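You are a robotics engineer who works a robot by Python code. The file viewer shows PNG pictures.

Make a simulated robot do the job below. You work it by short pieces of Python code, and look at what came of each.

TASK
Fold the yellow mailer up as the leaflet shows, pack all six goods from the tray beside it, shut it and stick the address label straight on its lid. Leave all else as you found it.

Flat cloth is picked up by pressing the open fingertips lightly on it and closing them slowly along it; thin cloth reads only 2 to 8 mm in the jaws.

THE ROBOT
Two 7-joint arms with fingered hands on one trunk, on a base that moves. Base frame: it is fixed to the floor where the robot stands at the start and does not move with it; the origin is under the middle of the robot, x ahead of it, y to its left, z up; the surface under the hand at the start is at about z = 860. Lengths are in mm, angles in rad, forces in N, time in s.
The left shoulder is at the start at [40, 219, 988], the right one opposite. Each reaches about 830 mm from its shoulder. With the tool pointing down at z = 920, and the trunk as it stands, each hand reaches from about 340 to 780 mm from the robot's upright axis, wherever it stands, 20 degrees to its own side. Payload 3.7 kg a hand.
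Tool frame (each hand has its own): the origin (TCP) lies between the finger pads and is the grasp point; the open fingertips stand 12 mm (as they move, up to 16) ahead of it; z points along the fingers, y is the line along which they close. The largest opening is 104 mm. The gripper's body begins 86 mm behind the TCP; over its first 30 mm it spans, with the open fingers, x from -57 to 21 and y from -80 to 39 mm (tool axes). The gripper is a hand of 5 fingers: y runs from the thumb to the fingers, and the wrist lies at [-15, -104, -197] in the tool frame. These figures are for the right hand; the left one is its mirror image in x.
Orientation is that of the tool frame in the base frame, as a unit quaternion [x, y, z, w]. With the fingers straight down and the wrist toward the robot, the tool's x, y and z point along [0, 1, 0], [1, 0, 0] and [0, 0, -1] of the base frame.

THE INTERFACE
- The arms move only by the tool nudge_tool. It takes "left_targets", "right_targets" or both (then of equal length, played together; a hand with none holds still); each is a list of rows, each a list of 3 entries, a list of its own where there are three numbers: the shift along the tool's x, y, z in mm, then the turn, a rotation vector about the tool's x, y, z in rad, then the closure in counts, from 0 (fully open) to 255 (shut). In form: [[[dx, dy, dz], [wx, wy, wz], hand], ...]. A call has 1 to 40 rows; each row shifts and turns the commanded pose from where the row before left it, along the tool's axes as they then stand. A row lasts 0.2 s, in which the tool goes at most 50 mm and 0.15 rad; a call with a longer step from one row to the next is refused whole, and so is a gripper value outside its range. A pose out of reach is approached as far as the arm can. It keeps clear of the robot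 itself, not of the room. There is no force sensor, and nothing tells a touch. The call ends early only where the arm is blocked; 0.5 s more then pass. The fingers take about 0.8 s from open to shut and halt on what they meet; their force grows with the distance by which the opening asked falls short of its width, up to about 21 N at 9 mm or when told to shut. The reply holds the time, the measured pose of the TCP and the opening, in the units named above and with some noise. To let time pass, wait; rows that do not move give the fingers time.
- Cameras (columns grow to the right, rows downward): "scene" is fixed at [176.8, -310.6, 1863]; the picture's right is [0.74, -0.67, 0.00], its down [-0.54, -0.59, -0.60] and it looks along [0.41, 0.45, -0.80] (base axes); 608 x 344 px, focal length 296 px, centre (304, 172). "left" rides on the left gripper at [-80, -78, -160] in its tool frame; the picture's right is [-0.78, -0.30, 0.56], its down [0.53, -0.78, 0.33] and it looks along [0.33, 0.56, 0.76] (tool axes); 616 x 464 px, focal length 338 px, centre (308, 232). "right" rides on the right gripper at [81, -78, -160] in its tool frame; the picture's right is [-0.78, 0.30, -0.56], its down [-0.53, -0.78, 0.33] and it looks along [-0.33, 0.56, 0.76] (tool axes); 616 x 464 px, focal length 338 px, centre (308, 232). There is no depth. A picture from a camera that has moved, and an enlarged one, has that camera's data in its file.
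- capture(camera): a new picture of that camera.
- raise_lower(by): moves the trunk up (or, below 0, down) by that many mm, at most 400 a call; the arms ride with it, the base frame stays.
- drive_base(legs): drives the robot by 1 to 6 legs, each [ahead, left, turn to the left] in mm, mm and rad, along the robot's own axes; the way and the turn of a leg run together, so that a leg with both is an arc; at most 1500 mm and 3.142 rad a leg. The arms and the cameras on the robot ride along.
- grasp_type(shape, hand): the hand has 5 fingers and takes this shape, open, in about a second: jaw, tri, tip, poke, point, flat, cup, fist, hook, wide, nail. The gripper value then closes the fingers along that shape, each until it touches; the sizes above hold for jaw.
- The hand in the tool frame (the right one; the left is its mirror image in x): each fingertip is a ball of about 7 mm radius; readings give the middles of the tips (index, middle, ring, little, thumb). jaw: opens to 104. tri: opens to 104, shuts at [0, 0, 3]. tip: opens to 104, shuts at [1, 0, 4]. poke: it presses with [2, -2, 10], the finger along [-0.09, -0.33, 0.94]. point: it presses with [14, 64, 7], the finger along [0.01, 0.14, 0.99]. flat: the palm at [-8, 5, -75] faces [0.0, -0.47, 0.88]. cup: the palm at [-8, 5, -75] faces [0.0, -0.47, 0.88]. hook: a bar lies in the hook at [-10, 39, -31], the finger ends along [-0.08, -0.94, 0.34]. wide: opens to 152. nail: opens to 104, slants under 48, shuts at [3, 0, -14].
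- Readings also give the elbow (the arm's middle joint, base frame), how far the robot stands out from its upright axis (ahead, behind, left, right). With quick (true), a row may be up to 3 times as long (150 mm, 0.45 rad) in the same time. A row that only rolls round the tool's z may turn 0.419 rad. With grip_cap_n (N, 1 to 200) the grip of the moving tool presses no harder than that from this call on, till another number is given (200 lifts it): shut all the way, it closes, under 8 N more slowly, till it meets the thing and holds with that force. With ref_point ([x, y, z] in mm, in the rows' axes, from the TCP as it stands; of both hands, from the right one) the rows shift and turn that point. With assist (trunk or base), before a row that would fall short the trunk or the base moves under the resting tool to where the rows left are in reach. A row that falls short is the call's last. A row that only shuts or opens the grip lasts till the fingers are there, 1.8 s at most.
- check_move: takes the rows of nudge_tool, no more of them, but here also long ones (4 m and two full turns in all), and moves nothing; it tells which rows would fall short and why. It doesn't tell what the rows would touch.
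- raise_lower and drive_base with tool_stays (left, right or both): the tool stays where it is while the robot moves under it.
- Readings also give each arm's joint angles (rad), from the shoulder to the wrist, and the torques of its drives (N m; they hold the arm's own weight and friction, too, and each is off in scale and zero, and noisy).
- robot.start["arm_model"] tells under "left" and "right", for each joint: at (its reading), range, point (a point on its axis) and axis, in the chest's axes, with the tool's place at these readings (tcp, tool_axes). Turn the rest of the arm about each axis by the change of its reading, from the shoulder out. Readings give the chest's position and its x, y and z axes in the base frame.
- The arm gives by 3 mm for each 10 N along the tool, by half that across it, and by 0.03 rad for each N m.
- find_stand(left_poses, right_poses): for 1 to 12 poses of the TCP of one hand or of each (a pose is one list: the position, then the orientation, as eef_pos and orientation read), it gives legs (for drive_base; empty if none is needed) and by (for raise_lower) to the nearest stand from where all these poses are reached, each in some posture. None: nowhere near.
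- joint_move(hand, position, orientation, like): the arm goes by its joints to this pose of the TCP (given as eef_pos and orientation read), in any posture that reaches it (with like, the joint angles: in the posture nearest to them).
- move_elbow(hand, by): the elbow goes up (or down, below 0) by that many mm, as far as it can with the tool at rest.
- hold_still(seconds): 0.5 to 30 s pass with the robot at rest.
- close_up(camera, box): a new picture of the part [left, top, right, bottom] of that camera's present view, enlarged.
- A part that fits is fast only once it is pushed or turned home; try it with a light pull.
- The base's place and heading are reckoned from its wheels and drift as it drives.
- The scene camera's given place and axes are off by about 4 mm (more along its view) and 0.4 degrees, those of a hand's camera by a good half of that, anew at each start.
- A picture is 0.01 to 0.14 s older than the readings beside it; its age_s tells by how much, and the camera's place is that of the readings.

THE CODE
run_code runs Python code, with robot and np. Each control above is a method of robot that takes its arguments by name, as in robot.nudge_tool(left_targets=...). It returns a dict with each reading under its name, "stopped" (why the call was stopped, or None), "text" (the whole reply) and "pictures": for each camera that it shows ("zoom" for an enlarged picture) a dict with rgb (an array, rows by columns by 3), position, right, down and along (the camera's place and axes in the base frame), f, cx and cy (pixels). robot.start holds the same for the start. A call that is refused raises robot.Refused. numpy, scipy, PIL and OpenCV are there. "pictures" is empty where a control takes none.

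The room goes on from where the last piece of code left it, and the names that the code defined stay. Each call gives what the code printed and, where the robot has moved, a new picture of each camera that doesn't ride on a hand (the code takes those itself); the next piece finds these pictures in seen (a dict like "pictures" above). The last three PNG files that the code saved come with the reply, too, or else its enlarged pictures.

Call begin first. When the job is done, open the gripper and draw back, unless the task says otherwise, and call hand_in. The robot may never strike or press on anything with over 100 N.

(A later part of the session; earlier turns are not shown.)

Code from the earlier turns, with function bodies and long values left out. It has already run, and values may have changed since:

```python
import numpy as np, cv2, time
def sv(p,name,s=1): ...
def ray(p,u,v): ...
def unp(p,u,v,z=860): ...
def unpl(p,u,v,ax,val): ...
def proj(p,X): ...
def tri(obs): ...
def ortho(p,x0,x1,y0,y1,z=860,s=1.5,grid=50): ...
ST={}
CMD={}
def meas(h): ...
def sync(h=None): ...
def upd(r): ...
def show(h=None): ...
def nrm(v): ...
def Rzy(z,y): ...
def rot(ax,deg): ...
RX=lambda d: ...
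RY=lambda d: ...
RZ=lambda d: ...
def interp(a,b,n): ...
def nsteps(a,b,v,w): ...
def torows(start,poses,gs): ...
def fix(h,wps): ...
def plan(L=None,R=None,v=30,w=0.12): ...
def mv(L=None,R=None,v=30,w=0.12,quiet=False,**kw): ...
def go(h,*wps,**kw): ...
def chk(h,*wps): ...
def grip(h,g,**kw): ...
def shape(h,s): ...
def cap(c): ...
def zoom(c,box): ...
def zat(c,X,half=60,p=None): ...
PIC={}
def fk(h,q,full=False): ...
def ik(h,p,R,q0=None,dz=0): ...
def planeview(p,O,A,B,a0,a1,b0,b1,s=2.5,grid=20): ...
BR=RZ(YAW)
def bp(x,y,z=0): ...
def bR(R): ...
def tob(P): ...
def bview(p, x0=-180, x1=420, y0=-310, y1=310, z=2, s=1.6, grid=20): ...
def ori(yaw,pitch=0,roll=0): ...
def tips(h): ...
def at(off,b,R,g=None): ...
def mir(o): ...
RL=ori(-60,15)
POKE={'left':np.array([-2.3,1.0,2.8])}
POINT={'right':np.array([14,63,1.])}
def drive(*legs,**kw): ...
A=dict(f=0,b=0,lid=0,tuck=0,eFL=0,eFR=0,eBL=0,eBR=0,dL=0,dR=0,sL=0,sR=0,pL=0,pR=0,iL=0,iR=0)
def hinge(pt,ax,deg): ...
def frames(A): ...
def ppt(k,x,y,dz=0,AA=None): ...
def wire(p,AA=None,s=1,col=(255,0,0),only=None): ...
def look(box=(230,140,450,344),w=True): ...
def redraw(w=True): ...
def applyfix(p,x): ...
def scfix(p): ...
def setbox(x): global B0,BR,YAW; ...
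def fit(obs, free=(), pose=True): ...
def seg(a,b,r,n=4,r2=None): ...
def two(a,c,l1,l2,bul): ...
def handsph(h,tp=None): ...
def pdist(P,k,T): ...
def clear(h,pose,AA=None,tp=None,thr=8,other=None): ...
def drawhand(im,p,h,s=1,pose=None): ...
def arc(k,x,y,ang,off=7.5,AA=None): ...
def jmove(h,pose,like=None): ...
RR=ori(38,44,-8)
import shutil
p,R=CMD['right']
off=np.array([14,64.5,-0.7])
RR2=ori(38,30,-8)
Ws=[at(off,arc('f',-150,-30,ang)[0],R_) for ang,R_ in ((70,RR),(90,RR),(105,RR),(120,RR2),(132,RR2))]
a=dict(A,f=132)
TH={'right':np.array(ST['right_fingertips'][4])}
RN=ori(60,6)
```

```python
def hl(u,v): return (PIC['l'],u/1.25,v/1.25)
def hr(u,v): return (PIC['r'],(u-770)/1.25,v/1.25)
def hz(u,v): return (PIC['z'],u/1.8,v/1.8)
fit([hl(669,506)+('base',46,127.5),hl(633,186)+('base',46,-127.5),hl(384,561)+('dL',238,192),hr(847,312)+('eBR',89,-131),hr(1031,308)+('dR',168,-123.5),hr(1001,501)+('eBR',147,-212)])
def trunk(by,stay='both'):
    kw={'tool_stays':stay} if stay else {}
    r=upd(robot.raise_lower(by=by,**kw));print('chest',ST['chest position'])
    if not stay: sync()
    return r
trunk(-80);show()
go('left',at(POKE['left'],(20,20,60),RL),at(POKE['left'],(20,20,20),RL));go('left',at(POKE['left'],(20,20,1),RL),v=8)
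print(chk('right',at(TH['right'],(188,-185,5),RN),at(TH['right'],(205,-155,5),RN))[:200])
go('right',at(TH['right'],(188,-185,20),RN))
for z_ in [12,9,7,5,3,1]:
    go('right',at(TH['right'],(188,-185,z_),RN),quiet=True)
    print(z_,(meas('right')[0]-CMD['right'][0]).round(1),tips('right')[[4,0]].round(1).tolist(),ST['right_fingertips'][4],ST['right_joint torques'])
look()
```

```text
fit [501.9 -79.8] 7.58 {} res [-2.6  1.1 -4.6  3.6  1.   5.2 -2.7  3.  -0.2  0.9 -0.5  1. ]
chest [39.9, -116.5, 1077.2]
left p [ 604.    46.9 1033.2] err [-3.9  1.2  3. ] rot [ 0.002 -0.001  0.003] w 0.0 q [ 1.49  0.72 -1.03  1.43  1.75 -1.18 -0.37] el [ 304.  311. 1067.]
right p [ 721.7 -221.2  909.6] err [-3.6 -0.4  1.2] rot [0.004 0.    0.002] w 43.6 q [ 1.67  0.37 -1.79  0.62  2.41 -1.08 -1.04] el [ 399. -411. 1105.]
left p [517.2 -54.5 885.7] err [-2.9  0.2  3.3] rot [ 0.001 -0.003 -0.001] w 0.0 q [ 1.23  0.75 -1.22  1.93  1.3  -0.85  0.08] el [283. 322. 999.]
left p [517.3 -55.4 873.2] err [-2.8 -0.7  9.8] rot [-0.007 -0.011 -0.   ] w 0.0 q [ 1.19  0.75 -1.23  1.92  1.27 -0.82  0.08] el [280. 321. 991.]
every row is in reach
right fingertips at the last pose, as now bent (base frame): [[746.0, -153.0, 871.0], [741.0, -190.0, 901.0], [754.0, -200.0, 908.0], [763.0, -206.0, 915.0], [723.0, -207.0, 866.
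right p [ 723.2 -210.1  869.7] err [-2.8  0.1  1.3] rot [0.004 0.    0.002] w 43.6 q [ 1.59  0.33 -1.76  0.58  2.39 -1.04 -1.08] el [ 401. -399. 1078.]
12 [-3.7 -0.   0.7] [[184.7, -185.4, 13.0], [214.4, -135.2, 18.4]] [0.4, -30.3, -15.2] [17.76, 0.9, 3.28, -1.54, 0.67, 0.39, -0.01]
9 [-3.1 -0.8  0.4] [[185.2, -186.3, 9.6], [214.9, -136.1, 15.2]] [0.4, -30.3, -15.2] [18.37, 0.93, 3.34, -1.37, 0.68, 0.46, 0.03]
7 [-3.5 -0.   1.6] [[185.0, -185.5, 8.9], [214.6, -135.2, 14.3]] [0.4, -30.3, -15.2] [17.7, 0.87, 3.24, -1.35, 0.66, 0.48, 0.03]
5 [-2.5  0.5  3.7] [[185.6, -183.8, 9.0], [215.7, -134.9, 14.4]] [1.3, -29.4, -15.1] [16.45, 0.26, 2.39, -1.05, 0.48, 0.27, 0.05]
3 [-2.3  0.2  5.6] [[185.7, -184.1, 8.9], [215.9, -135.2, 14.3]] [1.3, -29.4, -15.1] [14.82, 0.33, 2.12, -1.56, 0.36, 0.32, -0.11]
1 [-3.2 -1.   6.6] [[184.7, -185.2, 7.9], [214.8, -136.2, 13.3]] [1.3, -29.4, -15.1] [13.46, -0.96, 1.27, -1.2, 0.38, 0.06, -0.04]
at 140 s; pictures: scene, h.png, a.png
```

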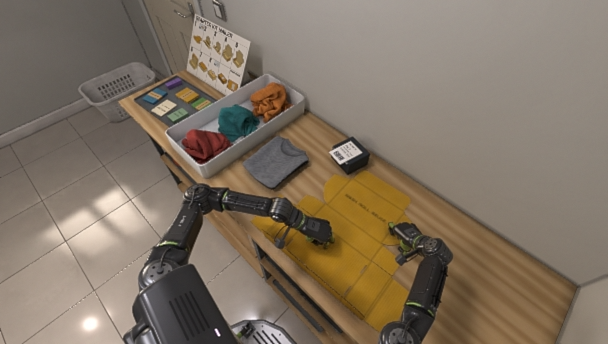

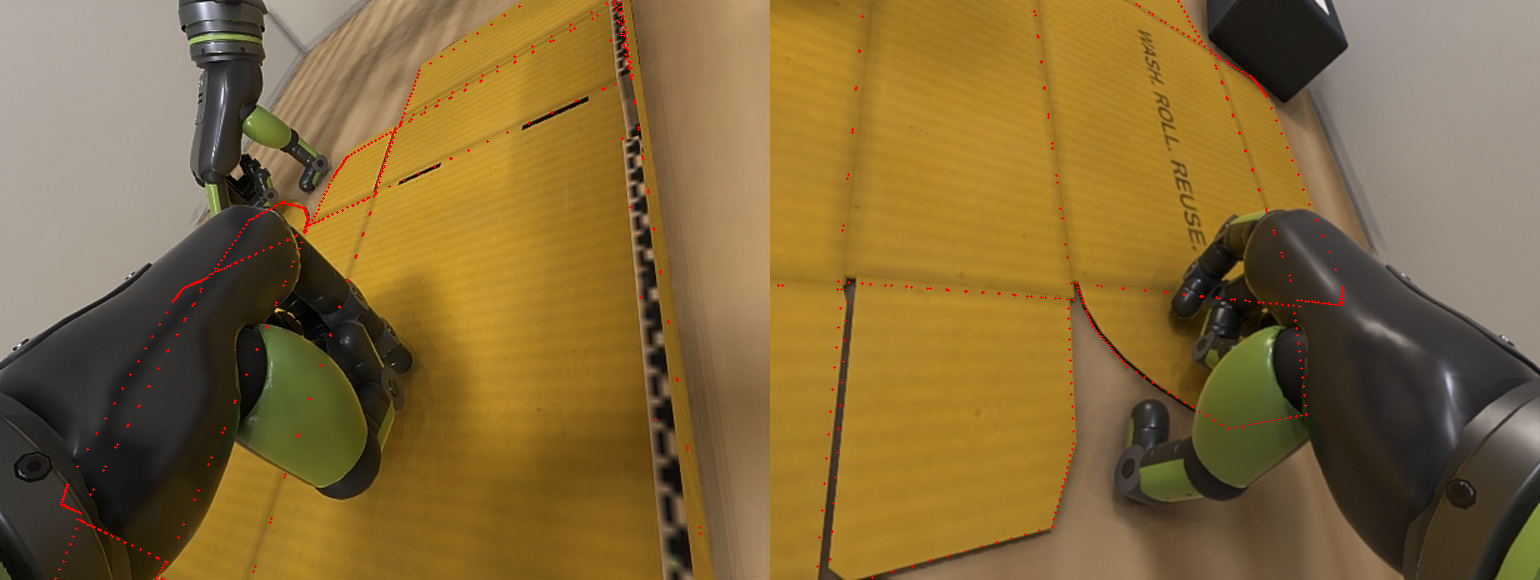

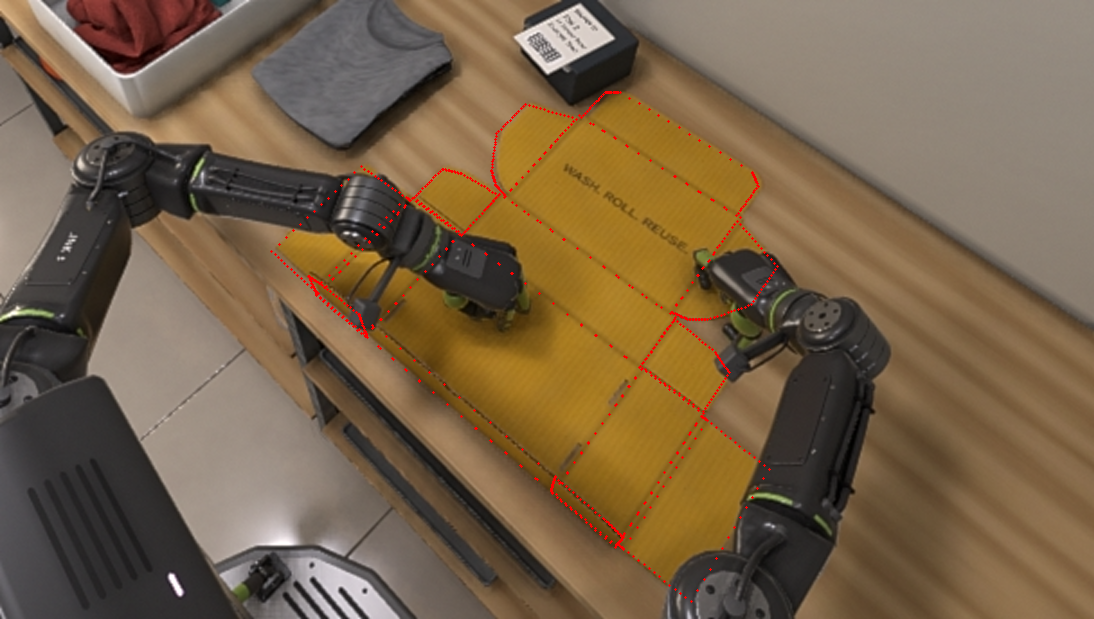

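```python
TH['right']=np.array([0.8,-29.8,-15.1])
RN=ori(60,3)
go('right',at(TH['right'],(188,-185,5),RN),v=5)
print(tips('right')[[4,0]].round(1).tolist())
go('right',at(TH['right'],(199,-166,5),RN),v=3)
print(tips('right')[[4,0]].round(1).tolist(),ST['right_fingertips'][4])
look(); sv(zat('right',bp(195,-170,3),half=70),'b.png',1.5)
```

```text
right p [ 722.4 -211.2  853.8] err [-2.7 -0.7  2.3] rot [ 0.002 -0.004 -0.002] w 43.1 q [ 1.57  0.28 -1.77  0.49  2.36 -1.08 -1.1 ] el [ 404. -382. 1074.]
[[184.2, -183.6, 7.7], [214.5, -135.3, 9.8]]
right p [ 731.6 -193.6  855.4] err [-1.8 -3.4  3.9] rot [ 0.003 -0.007 -0.002] w 44.6 q [ 1.54  0.13 -1.73  0.24  2.37 -1.16 -1.17] el [ 406. -336. 1062.]
[[196.1, -169.7, 8.5], [225.9, -119.1, 11.4]] [0.9, -30.5, -14.9]
at 142 s; pictures: scene, h.png, a.png, b.png
```

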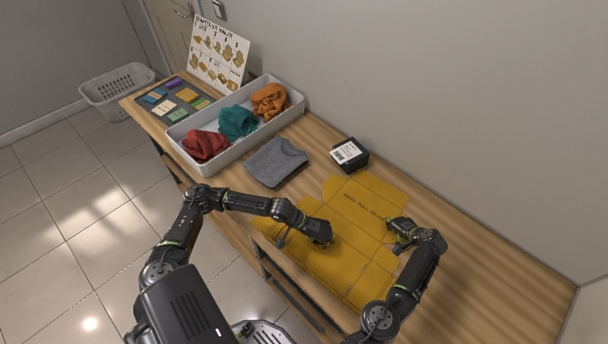

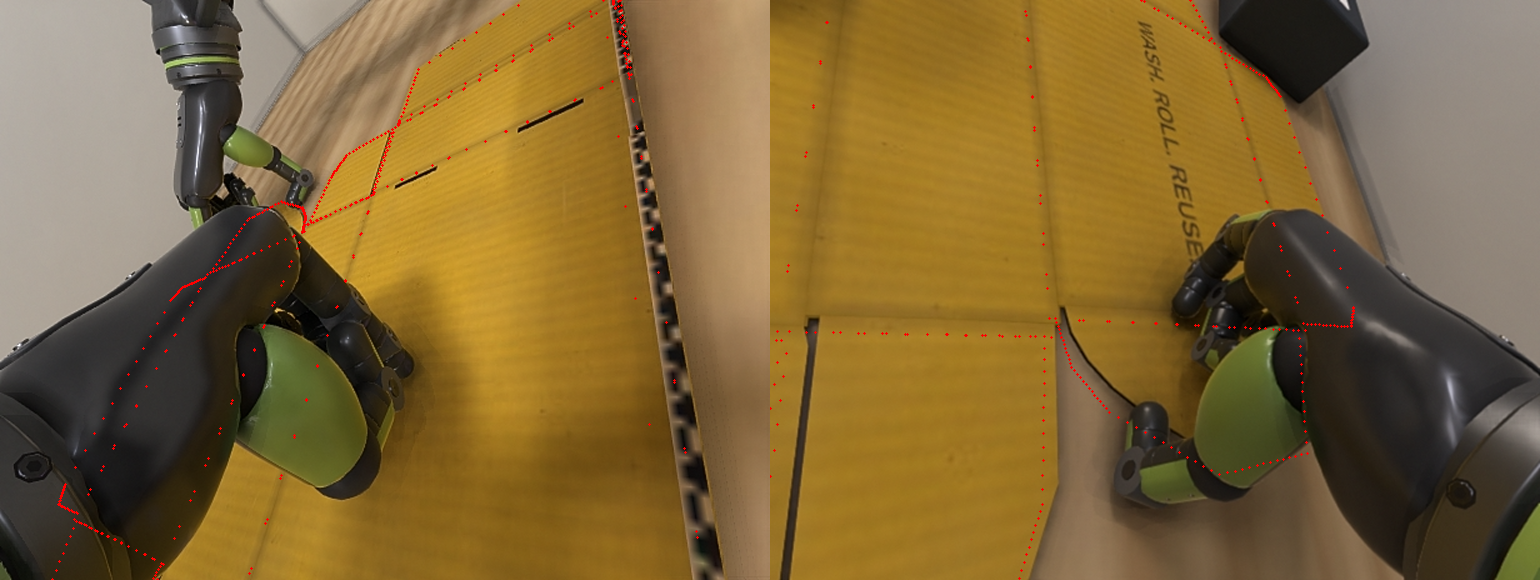

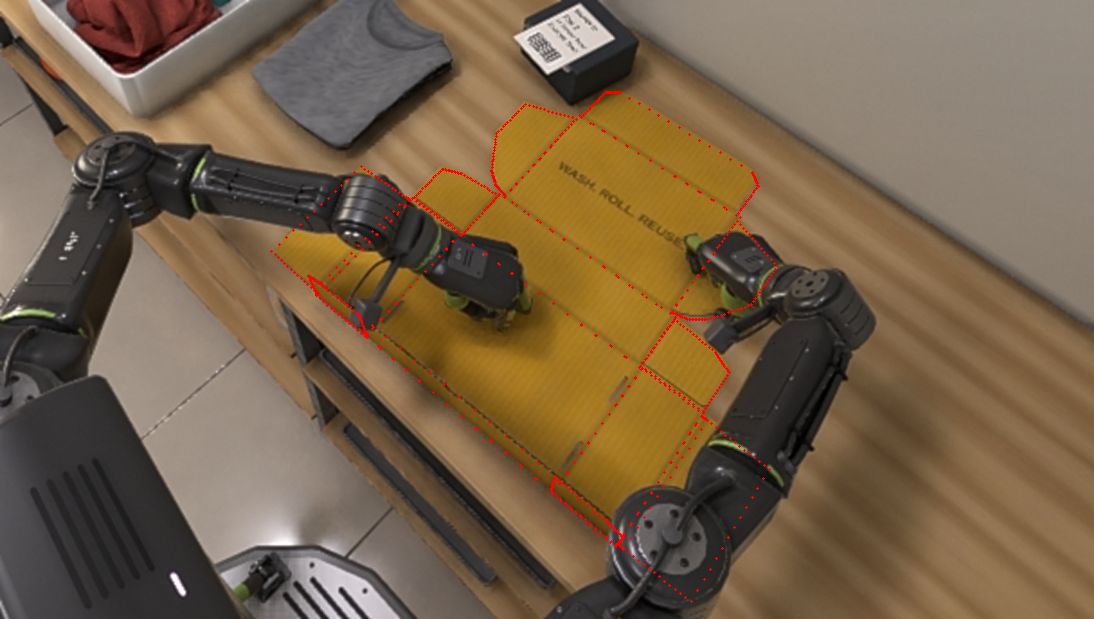

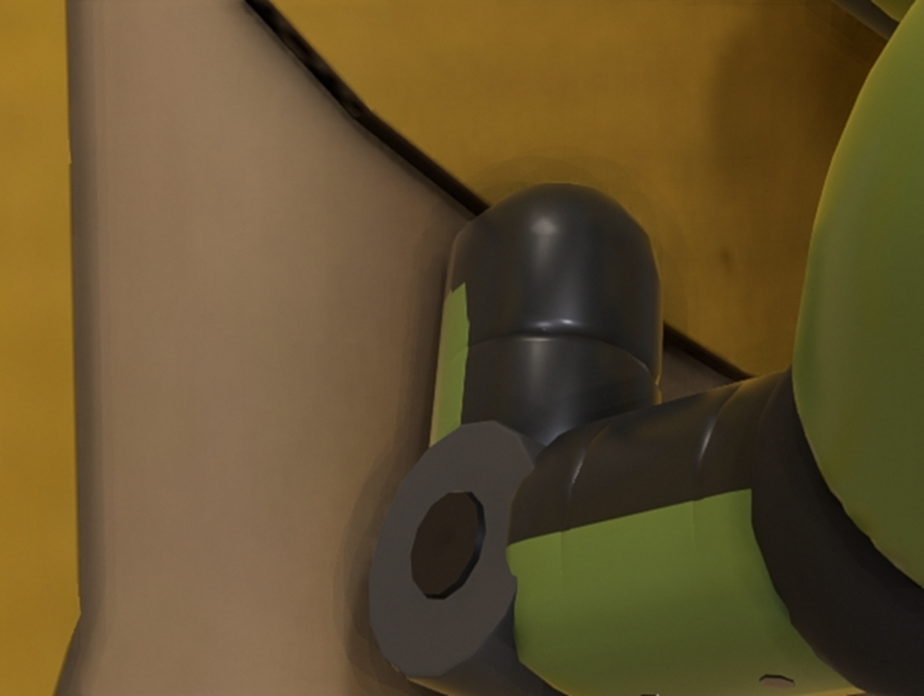

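```python
z1=zat('left',bp(195,-170,3),half=45)
go('right',at(TH['right'],(199,-166,18),RN),v=3)
z2=zat('left',bp(195,-170,3),half=45);z3=zat('right',bp(195,-170,3),half=90)
sv(np.hstack([z1['rgb'],z2['rgb'],z3['rgb']]),'b.png')
```

```text
right p [ 730.2 -191.7  865.4] err [-3.2 -1.5  0.9] rot [ 0.004 -0.003  0.001] w 43.3 q [ 1.55  0.16 -1.69  0.3   2.31 -1.15 -1.13] el [ 412. -345. 1071.]
at 144 s; pictures: scene, b.png
```

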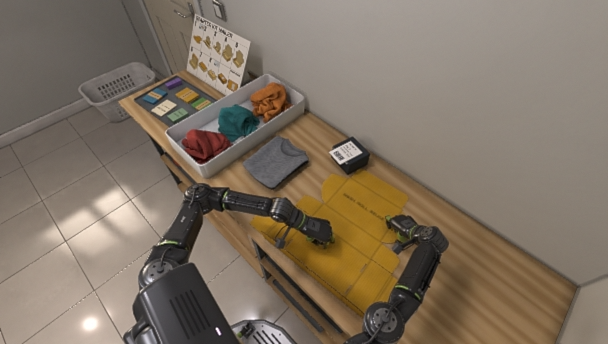

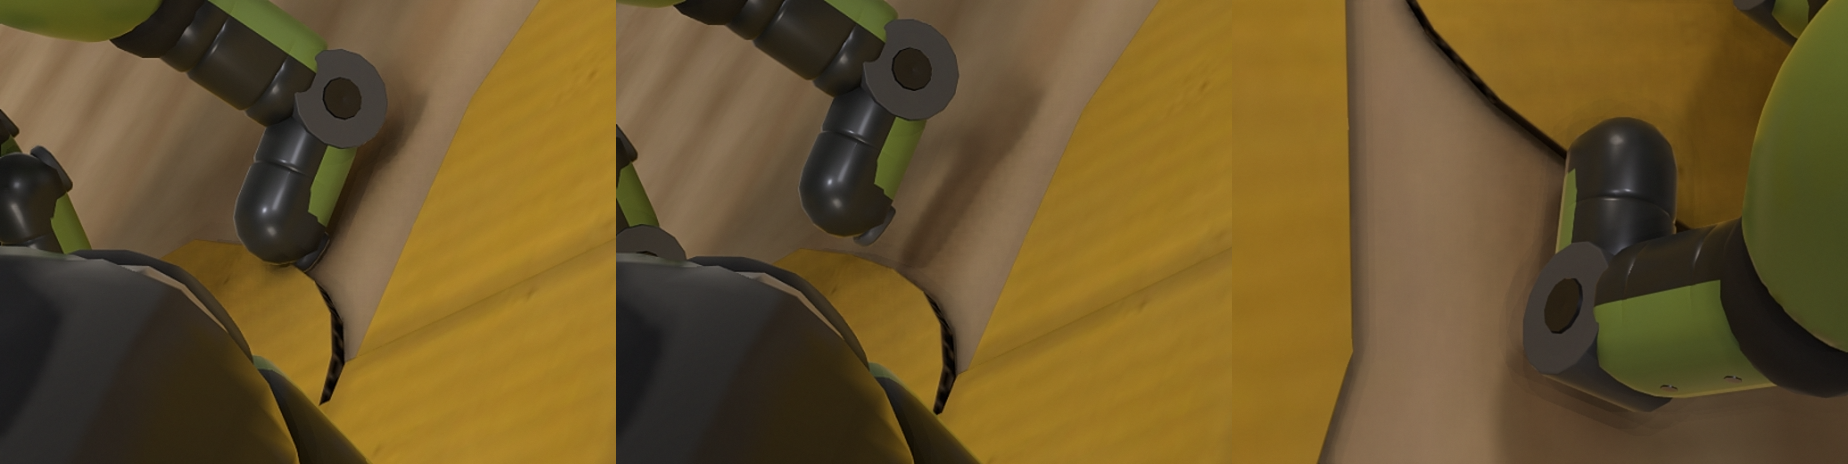

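```python
go('right',at(TH['right'],(195,-195,40),RN),v=10)
RL2=ori(-35,20)
go('left',at(POKE['left'],(20,20,40),RL),at(POKE['left'],(170,10,40),RL2),v=25)
print(chk('left',at(POKE['left'],(195,0,0),RL2))[:200])
print(chk('right',at(TH['right'],(215,-195,5),ori(55,3)),at(TH['right'],(222,-180,5),ori(55,3)),at(TH['right'],(222,-140,55),ori(55,20)))[:200])
look()
```

```text
right p [ 731.3 -220.4  889.2] err [-2.  -1.   2.7] rot [ 0.002 -0.004  0.   ] w 42.4 q [ 1.59  0.22 -1.67  0.32  2.29 -1.21 -1.14] el [ 406. -364. 1083.]
left p [666.7 -44.9 904.9] err [-1.8 -0.3  2.6] rot [-0.003  0.003 -0.005] w 0.0 q [ 1.27  0.51 -1.19  1.56  0.84 -0.89  0.54] el [328. 258. 998.]
every row is in reach
left fingertips at the last pose, as now bent (base frame): [[692.0, -55.0, 862.0], [678.0, -34.0, 908.0], [680.0, -17.0, 914.0], [683.0, -5.0, 920.0], [674.0, -49.0, 902.0]]
right hand would fall short: row 1, 2 (row 1: joint 4 at its end (1 is at the shoulder); short by 32.0 mm and 0.07 rad; another posture of the arm reaches the last pose; with assist the robot looks fo
at 147 s; pictures: scene, h.png, a.png
```

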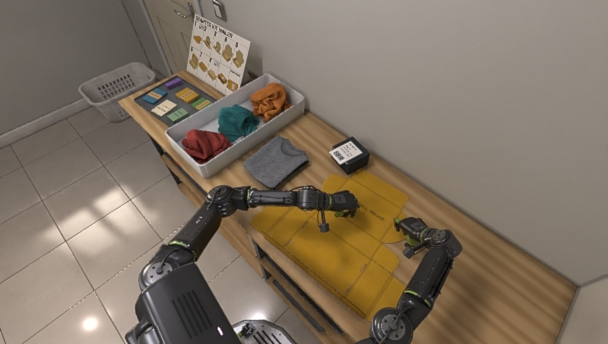

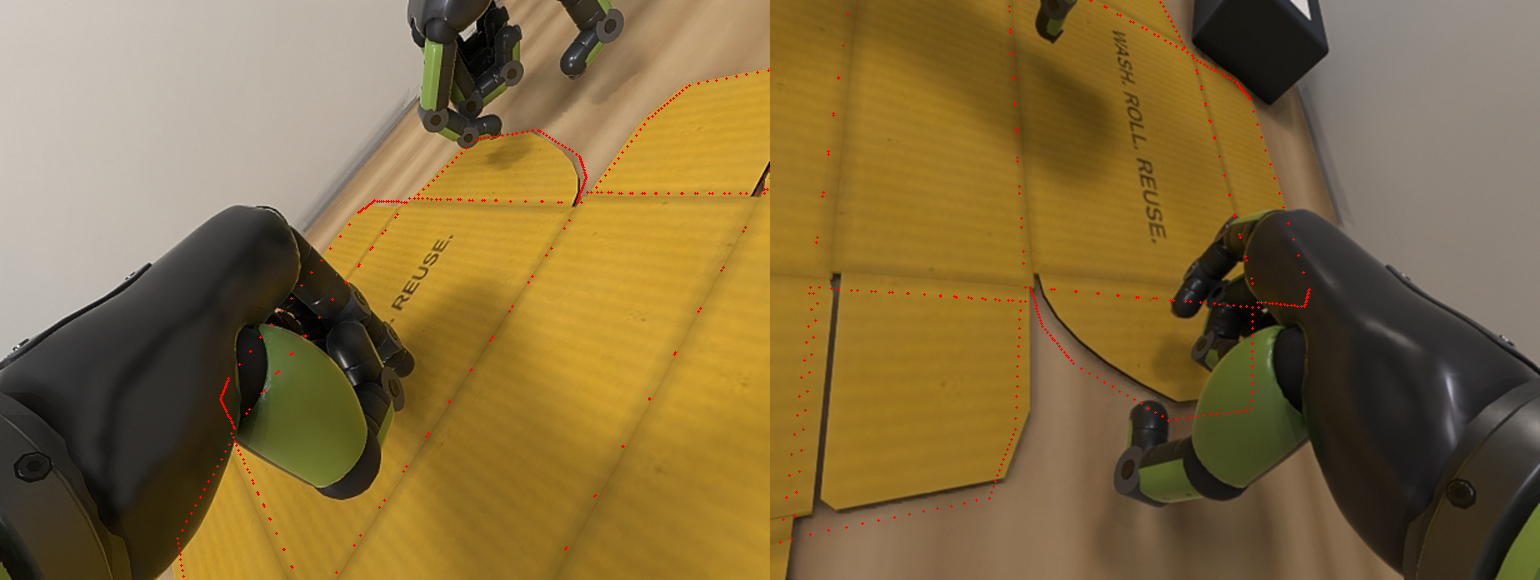

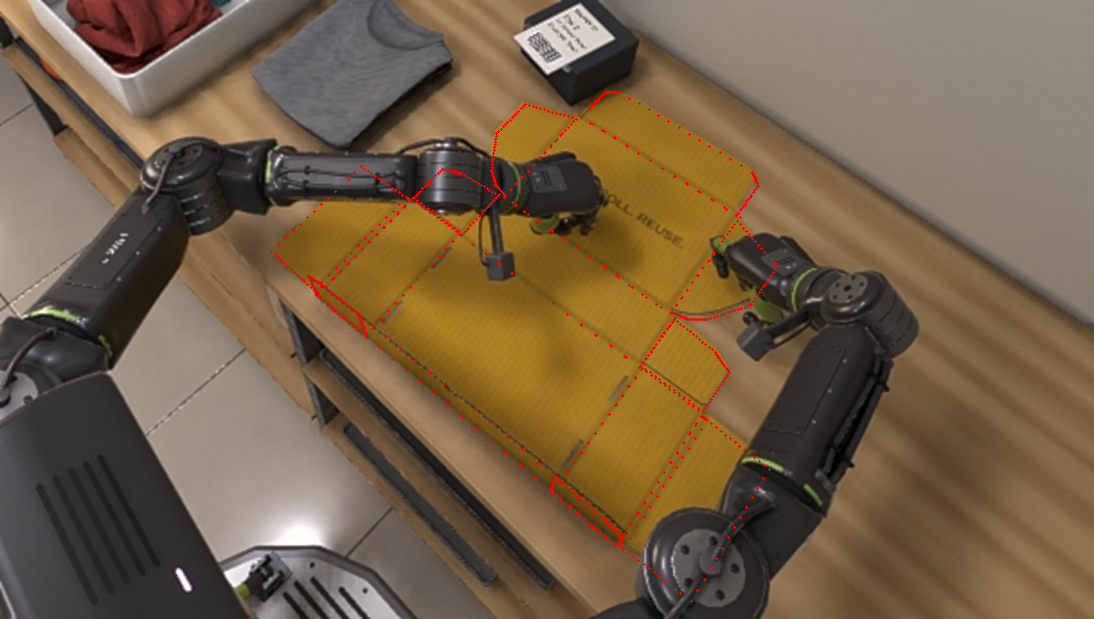

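```python
drive([50,0,0])
RN=ori(58,3)
mv(L=[at(POKE['left'],(195,0,40),RL2)],R=[at(TH['right'],(212,-195,35),RN)])
look()
```

```text
base [82.6, -113.3, 0.057]
left p [694.2 -49.6 903.3] err [-0.4  1.6  1. ] rot [0.    0.001 0.001] w 0.0 q [ 1.25  0.52 -1.19  1.65  0.77 -0.93  0.62] el [375. 266. 991.]
right p [ 749.4 -217.   881. ] err [-1.7  0.7 -0.5] rot [-0.001 -0.001  0.003] w 42.4 q [ 1.63  0.45 -1.72  0.83  2.21 -1.01 -0.88] el [ 437. -433. 1089.]
at 150 s; pictures: scene, h.png, a.png
```

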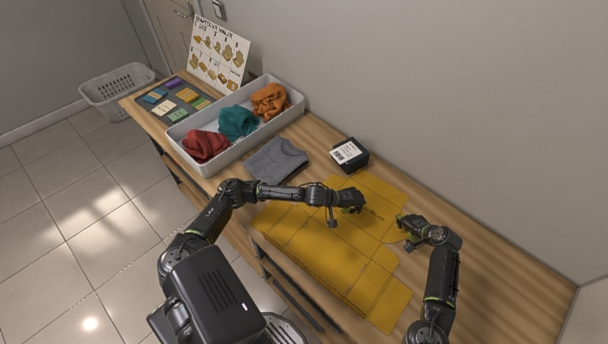

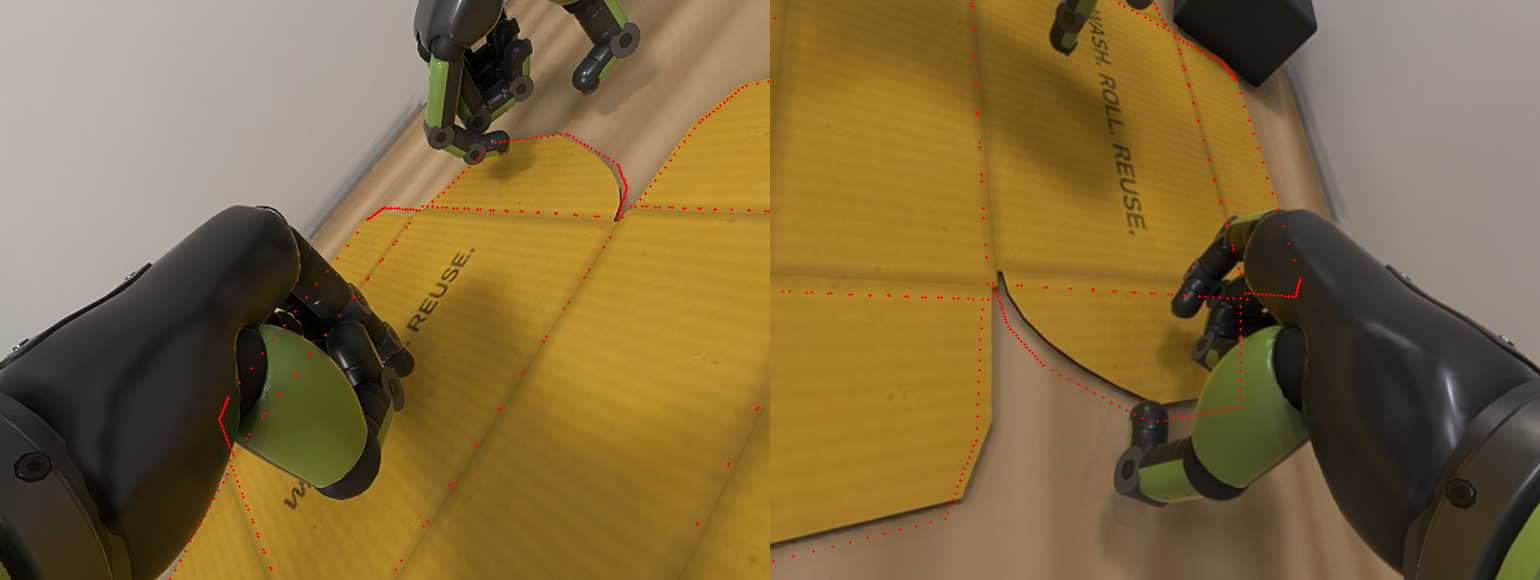

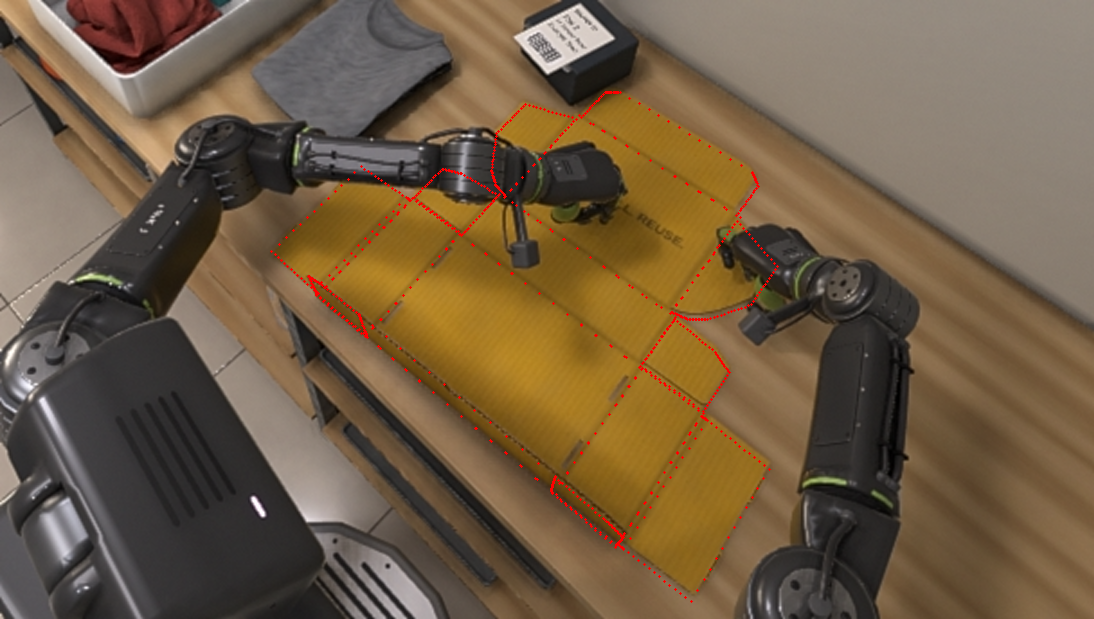

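```python
fit([hr(1000,272)+('dR',168,-123.5),hr(961,499)+('eBR',147,-212),hr(991,421)+('eBR',158,-188),hr(1100,381)+('dR',207,-173.5),hr(1190,47)+('tuck',335,119)])
print('thumb px',proj(PIC['r'],meas('right')[0]+meas('right')[1]@ST['right_fingertips'][4])*1.25+[770,0])
go('left',at(POKE['left'],(195,0,15),RL2));go('left',at(POKE['left'],(195,0,0),RL2),v=6)
def scoop(h,k,E,yaw,phi,pitch,pre,dz=0):
    a=dict(A);a[k]=phi;e=ppt(k,E[0],E[1],0,a);hd=np.array([np.cos(np.radians(yaw)),np.sin(np.radians(yaw)),0]);t=np.radians(pitch)
    hz_=np.array([0,np.sign(hd[1]),0])
    c=e+hd*(-7*np.cos(t)-5*np.sin(t))+np.array([0,0,-7*np.sin(t)+5*np.cos(t)+dz])+pre*hd
    return at(TH[h],c,ori(yaw,pitch)),a
E=(216,-179)
for ph,pi in [(0,3),(15,10),(30,15),(50,20),(70,25)]:
    w_,a=scoop('right','dR',E,58,ph,pi,3);print(ph,clear('right',w_,a))
go('right',scoop('right','dR',E,58,0,3,-10,8)[0]);go('right',scoop('right','dR',E,58,0,3,-10,-1.5)[0],v=4)
go('right',scoop('right','dR',E,58,0,3,4,-1.5)[0],v=3);print(tips('right')[4])
z1=zat('left',bp(216,-179,10),half=60)
go('right',*[scoop('right','dR',E,58,ph,pi,4)[0] for ph,pi in [(7,6),(15,10)]],v=3);print(tips('right')[4])
z2=zat('left',bp(216,-179,10),half=60);z3=zat('right',bp(216,-179,10),half=110)
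sv(np.hstack([z1['rgb'],z2['rgb'],z3['rgb']]),'b.png')
```

```text
fit [511.3 -68.2] 5.85 {} res [ 7.   1.8 -2.  -1.7 -1.4  1.9 -2.4 -0.5 -1.4 -2.4]
thumb px [1141.613  425.7  ]
left p [706.1 -44.7 877.4] err [1.4 0.7 0.1] rot [0.    0.001 0.001] w 0.0 q [ 1.21  0.52 -1.2   1.59  0.76 -0.87  0.59] el [373. 266. 981.]
left p [703.4 -44.9 871.2] err [-1.3  0.5  8.9] rot [-0.008 -0.013  0.002] w 0.0 q [ 1.18  0.52 -1.2   1.59  0.73 -0.85  0.6 ] el [370. 263. 976.]
0 lid:f02 dR:thumb-2 table:thumb-1
15 dR:thumb-2
30 dR:thumb-2
50 dR:thumb-2
70 dR:thumb-3
right p [ 750.8 -213.2  860.5] err [-0.2 -0.5 -0.1] rot [ 0.    -0.002  0.   ] w 42.4 q [ 1.59  0.44 -1.72  0.83  2.19 -0.96 -0.86] el [ 440. -430. 1081.]
right p [ 750.9 -212.4  854.8] err [-0.1  0.3  3.7] rot [ 0.004 -0.005  0.   ] w 43.0 q [ 1.57  0.44 -1.71  0.83  2.18 -0.95 -0.87] el [ 439. -428. 1074.]
right p [ 756.3 -202.4  855.3] err [-0.9 -2.3  4.2] rot [ 0.004 -0.005  0.   ] w 45.0 q [ 1.57  0.39 -1.7   0.77  2.18 -0.96 -0.87] el [ 447. -419. 1073.]
[ 213.165 -183.923    8.646]
right p [ 755.7 -200.8  868.7] err [-1.7 -3.4 -1.2] rot [-0.008 -0.002 -0.008] w 43.3 q [ 1.57  0.48 -1.68  0.88  2.24 -0.87 -0.89] el [ 438. -441. 1072.]
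[ 210.88  -183.012   18.859]
at 158 s; pictures: scene, b.png
```

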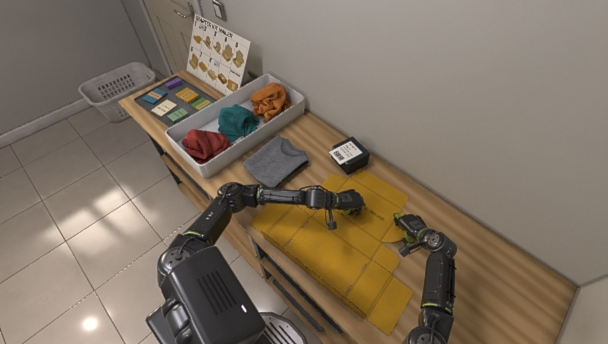

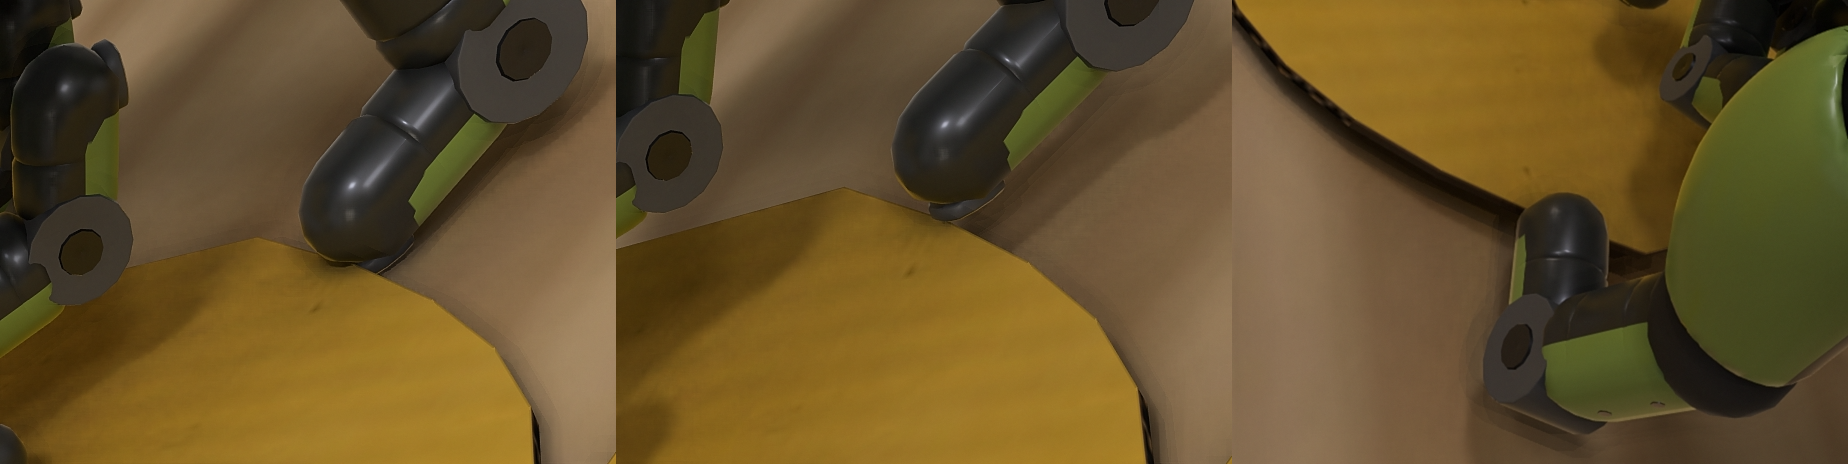

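```python
go('right',*[scoop('right','dR',E,58,ph,pi,pre,dz)[0] for ph,pi,pre,dz in [(22,10,5,0),(28,10,5,-1),(35,10,5,-2)]],v=3);print(tips('right')[4])
z2=zat('left',bp(216,-170,30),half=70);z3=zat('right',bp(216,-170,30),half=110)
sv(np.hstack([z2['rgb'],z3['rgb']]),'b.png')
```

```text
right p [ 754.6 -195.4  884.9] err [-2.4 -7.  -0.4] rot [-0.001  0.002 -0.005] w 43.3 q [ 1.59  0.47 -1.67  0.89  2.23 -0.89 -0.87] el [ 436. -438. 1079.]
[ 211.176 -177.424   35.637]
at 159 s; pictures: scene, b.png
```

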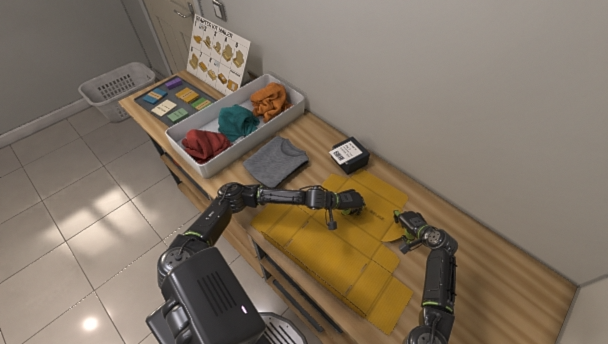

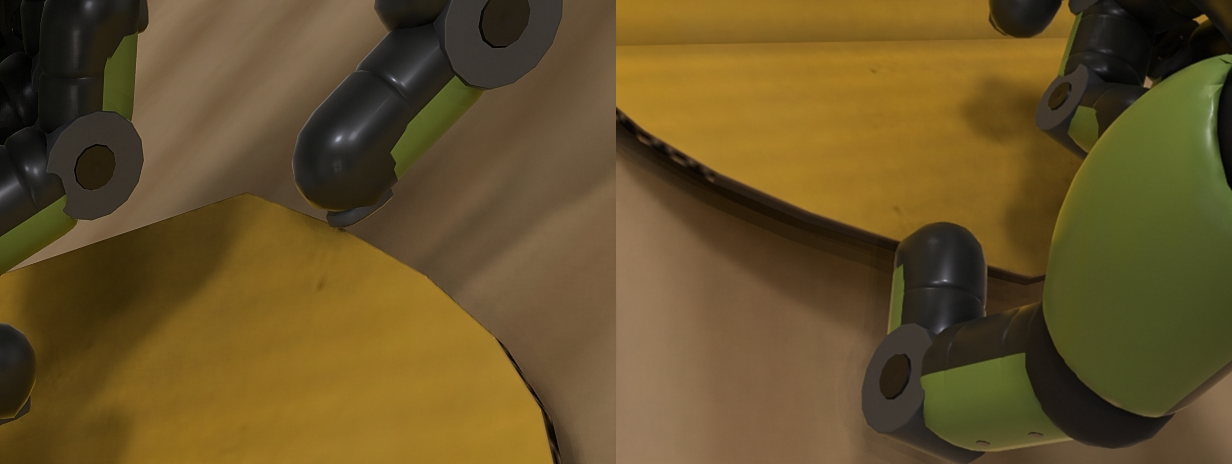

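```python
go('right',*[scoop('right','dR',E,58,ph,pi,pre,dz)[0] for ph,pi,pre,dz in [(45,10,4,-4),(55,10,3,-7),(65,12,2,-10),(72,14,2,-12)]],v=3);print(tips('right')[4])
A['dR']=70
z2=zat('left',bp(216,-150,30),half=110);z3=zat('right',bp(216,-150,30),half=130)
sv(np.hstack([wire(z2),wire(z3)]),'b.png')
look()
```

```text
right p [ 751.7 -161.   897.9] err [-1.2  1.6 -0.1] rot [0.001 0.003 0.003] w 42.6 q [ 1.57  0.47 -1.64  0.96  2.23 -0.81 -0.84] el [ 437. -437. 1080.]
[ 211.668 -143.651   46.343]
at 162 s; pictures: scene, b.png, h.png, a.png
```

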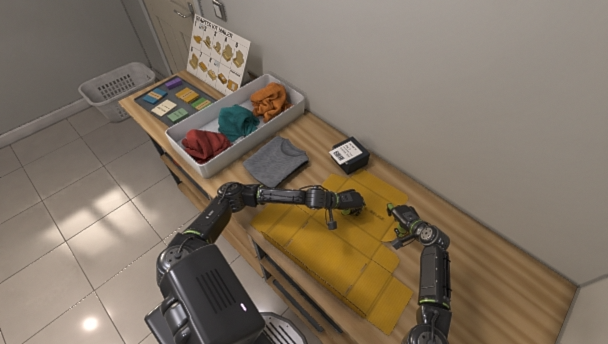

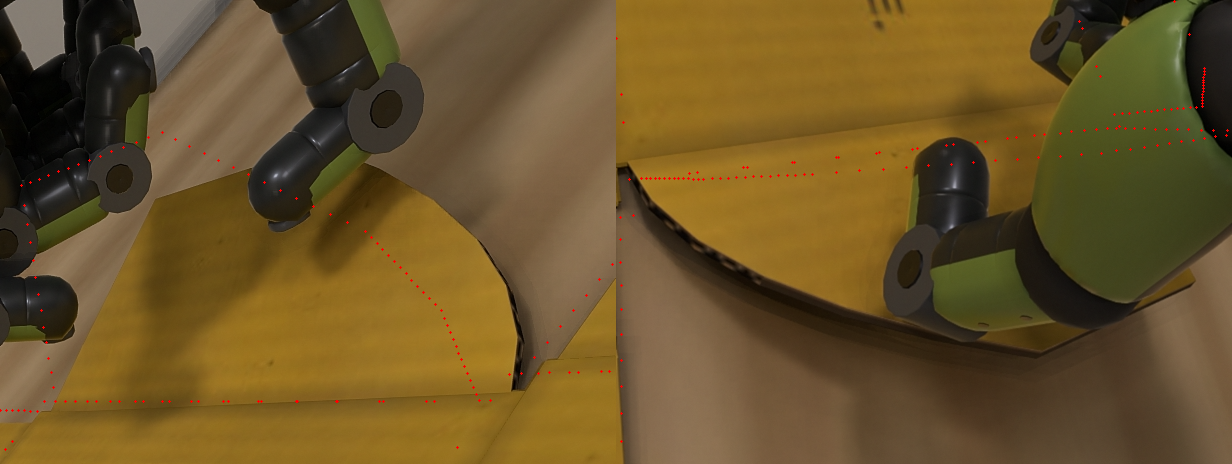

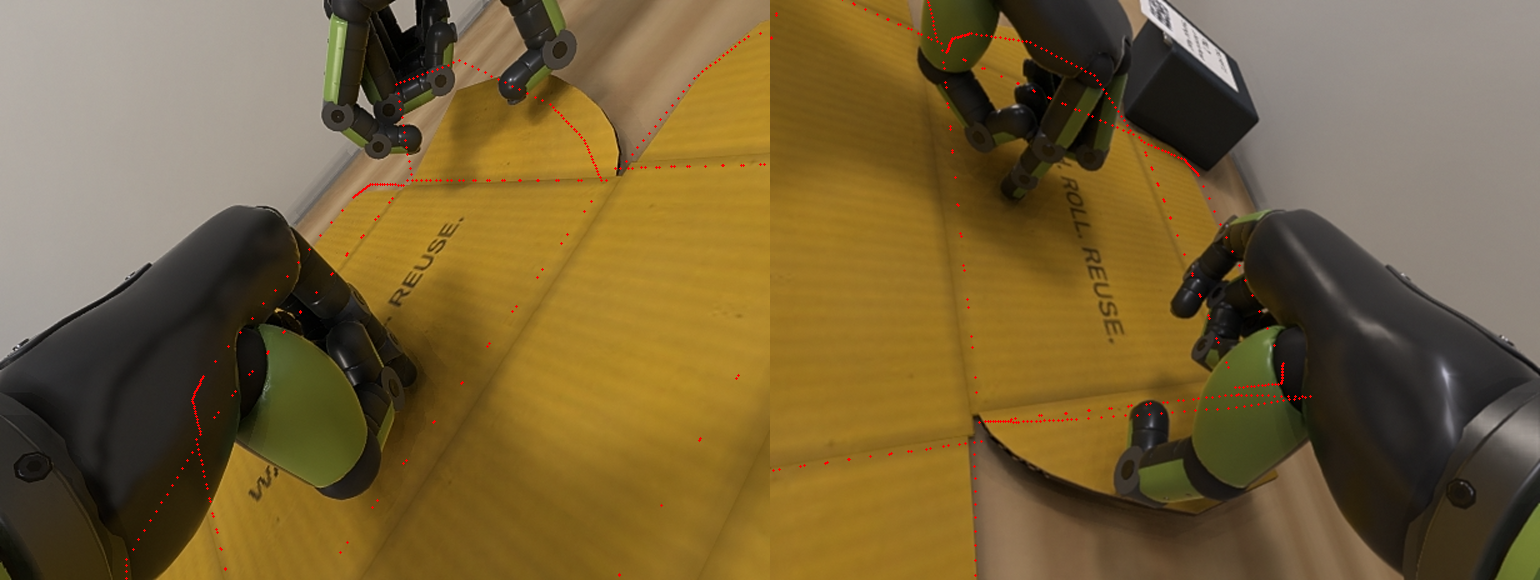

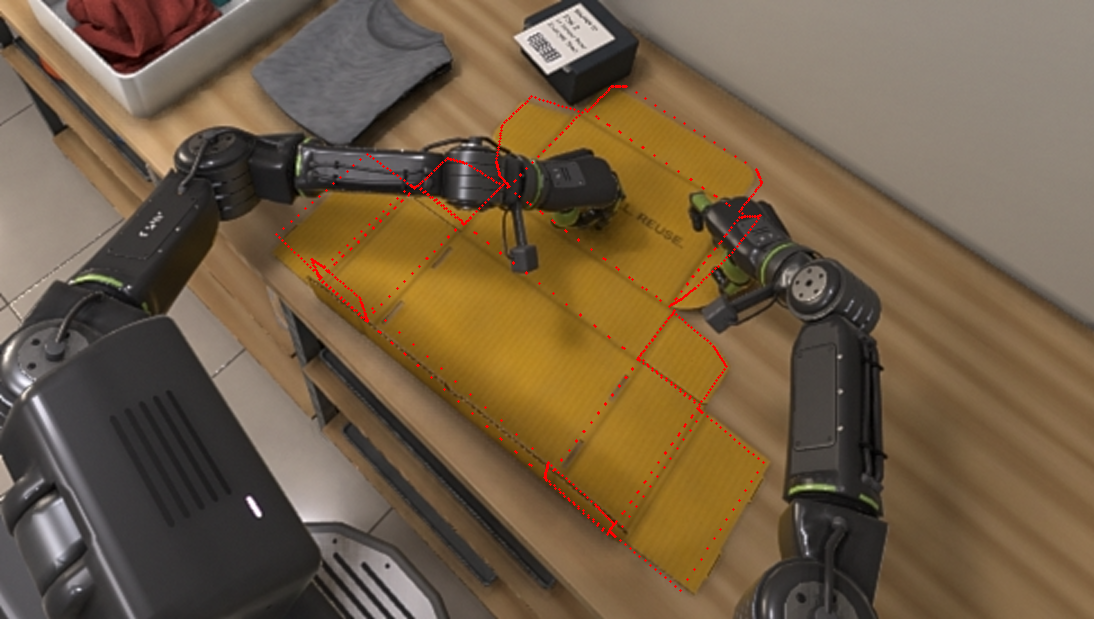

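```python
A['dR']=20
fit([hl(621,175)+('dR',168,-123.5),hl(454,90)+('dR',303,-192),hl(405,186)+('dR',328,-123.5),hr(975,414)+('dR',168,-123.5),hr(1196,514)+('dR',238,-192),hr(1277,481)+('dR',303,-192),hz(768,461)+('iR',81,-296),hz(697,592)+('iR',-81,-296),hz(274,254)+('iL',-81,296),hz(442,257)+('base',46,127.5),hz(392,309)+('base',-46,127.5)],free=['dR'])
redraw()
```

```text
fit [501.3 -76.2] 8.43 {'dR': np.float64(27.2)} res [-7.3  5.4 -0.5  2.   4.   2.  -2.5  6.   0.1  3.   2.7 -2.1 -0.7  1.2 -3.2  2.2 -3.4 -0.6 -1.8  1.1 -1.3  2.6]
at 162 s; pictures: h.png, a.png
```

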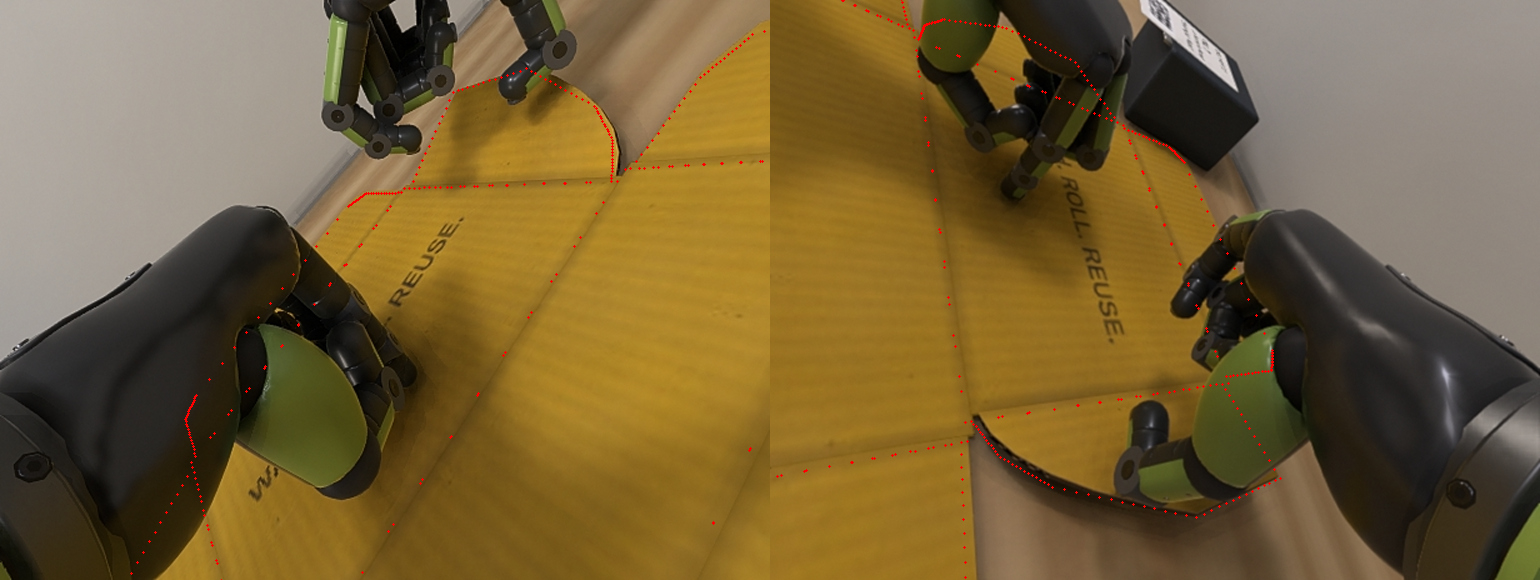

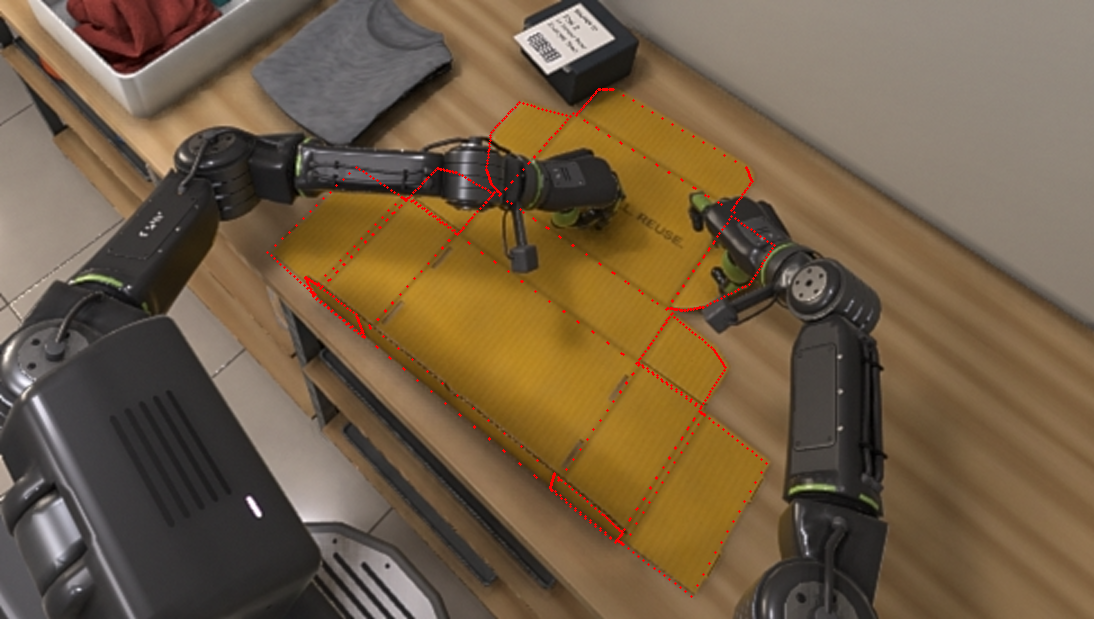

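```python
p,R=CMD['right'];go('right',(p+[0,0,40],R),(p+BR@[-20,-90,70],R),v=20)
shape('right','point')
go('left',at(POKE['left'],(195,0,60),RL2),at(POKE['left'],(-15,55,70),ori(-70,15)),at(POKE['left'],(-15,55,18),ori(-70,15)));RL=ori(-70,15)
go('left',at(POKE['left'],(-15,55,0),RL),v=6)
POINT['right']=np.array(ST['right_fingertips'][0]);print(POINT['right'])
def st1(b):
    fl=min(b,40)/40
    a=dict(A,b=b,lid=18*fl,dR=27+12*fl);return ppt('dR',240,-160,-8.5,a),a
P1=[]
for b,yaw,pit in [(2,62,27),(8,62,35),(15,62,45),(30,62,50),(50,62,50),(70,62,50),(85,62,45),(97,62,40)]:
    c,a=st1(b);w_=at(POINT['right'],c,ori(yaw,pit));P1.append(w_);print(b,c.round(),clear('right',w_,a),'|',clear('left',CMD['left'],a,other=w_))
P0=[at(POINT['right'],(215,-215,40),ori(62,27)),at(POINT['right'],(218,-210,10),ori(62,27)),at(POINT['right'],(232,-178,10),ori(62,27))]
for w_ in P0: print(clear('right',w_))
print(chk('right',*(P0+P1))[:300])
```

```text
right p [ 742.8 -253.2  968. ] err [-3.5  1.4  0. ] rot [0.001 0.003 0.003] w 42.6 q [ 1.68  0.64 -1.59  0.98  2.26 -1.02 -0.88] el [ 413. -489. 1106.]
left p [479.1 -18.5 881.4] err [-0.5  2.9  1. ] rot [-0.002 -0.004  0.002] w 0.0 q [ 1.1   1.   -1.17  2.22  1.34 -0.81  0.04] el [ 266.  375. 1006.]
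left p [479.9 -20.4 871.8] err [0.3 1.  9.4] rot [-0.016 -0.016  0.001] w 0.0 q [ 1.08  0.99 -1.18  2.21  1.31 -0.78  0.03] el [267. 369. 999.]
[14.1 62.8  0.1]
2 [ 239. -160.   17.] dR:f0-7 table:thumb6 | base:f0-6 table:f0-8
8 [ 236. -159.   38.] dR:f0-6 | base:f0-6 table:f0-8
15 [ 228. -159.   61.] dR:f0-7 | base:f0-6 table:f0-8
30 [ 199. -158.  103.] dR:f0-6 | base:f0-6 table:f0-8
50 [ 150. -157.  137.] dR:f0-1 | base:f0-6 table:f0-8
70 [ 100. -157.  151.] dR:f00 | base:f0-6 table:f0-8
85 [  61. -157.  149.] dR:f00 | base:f0-6 table:f0-8
97 [  31. -157.  141.] dR:f00 | base:f0-6 table:f0-8

table:thumb-2
dR:f0-6 table:thumb-2
every row is in reach
right fingertips at the last pose, as now bent (base frame): [[552.0, -227.0, 1001.0], [544.0, -320.0, 1000.0], [556.0, -330.0, 1002.0], [567.0, -337.0, 1005.0], [534.0, -265.0, 1000.0]]
at 170 s; pictures: scene
```

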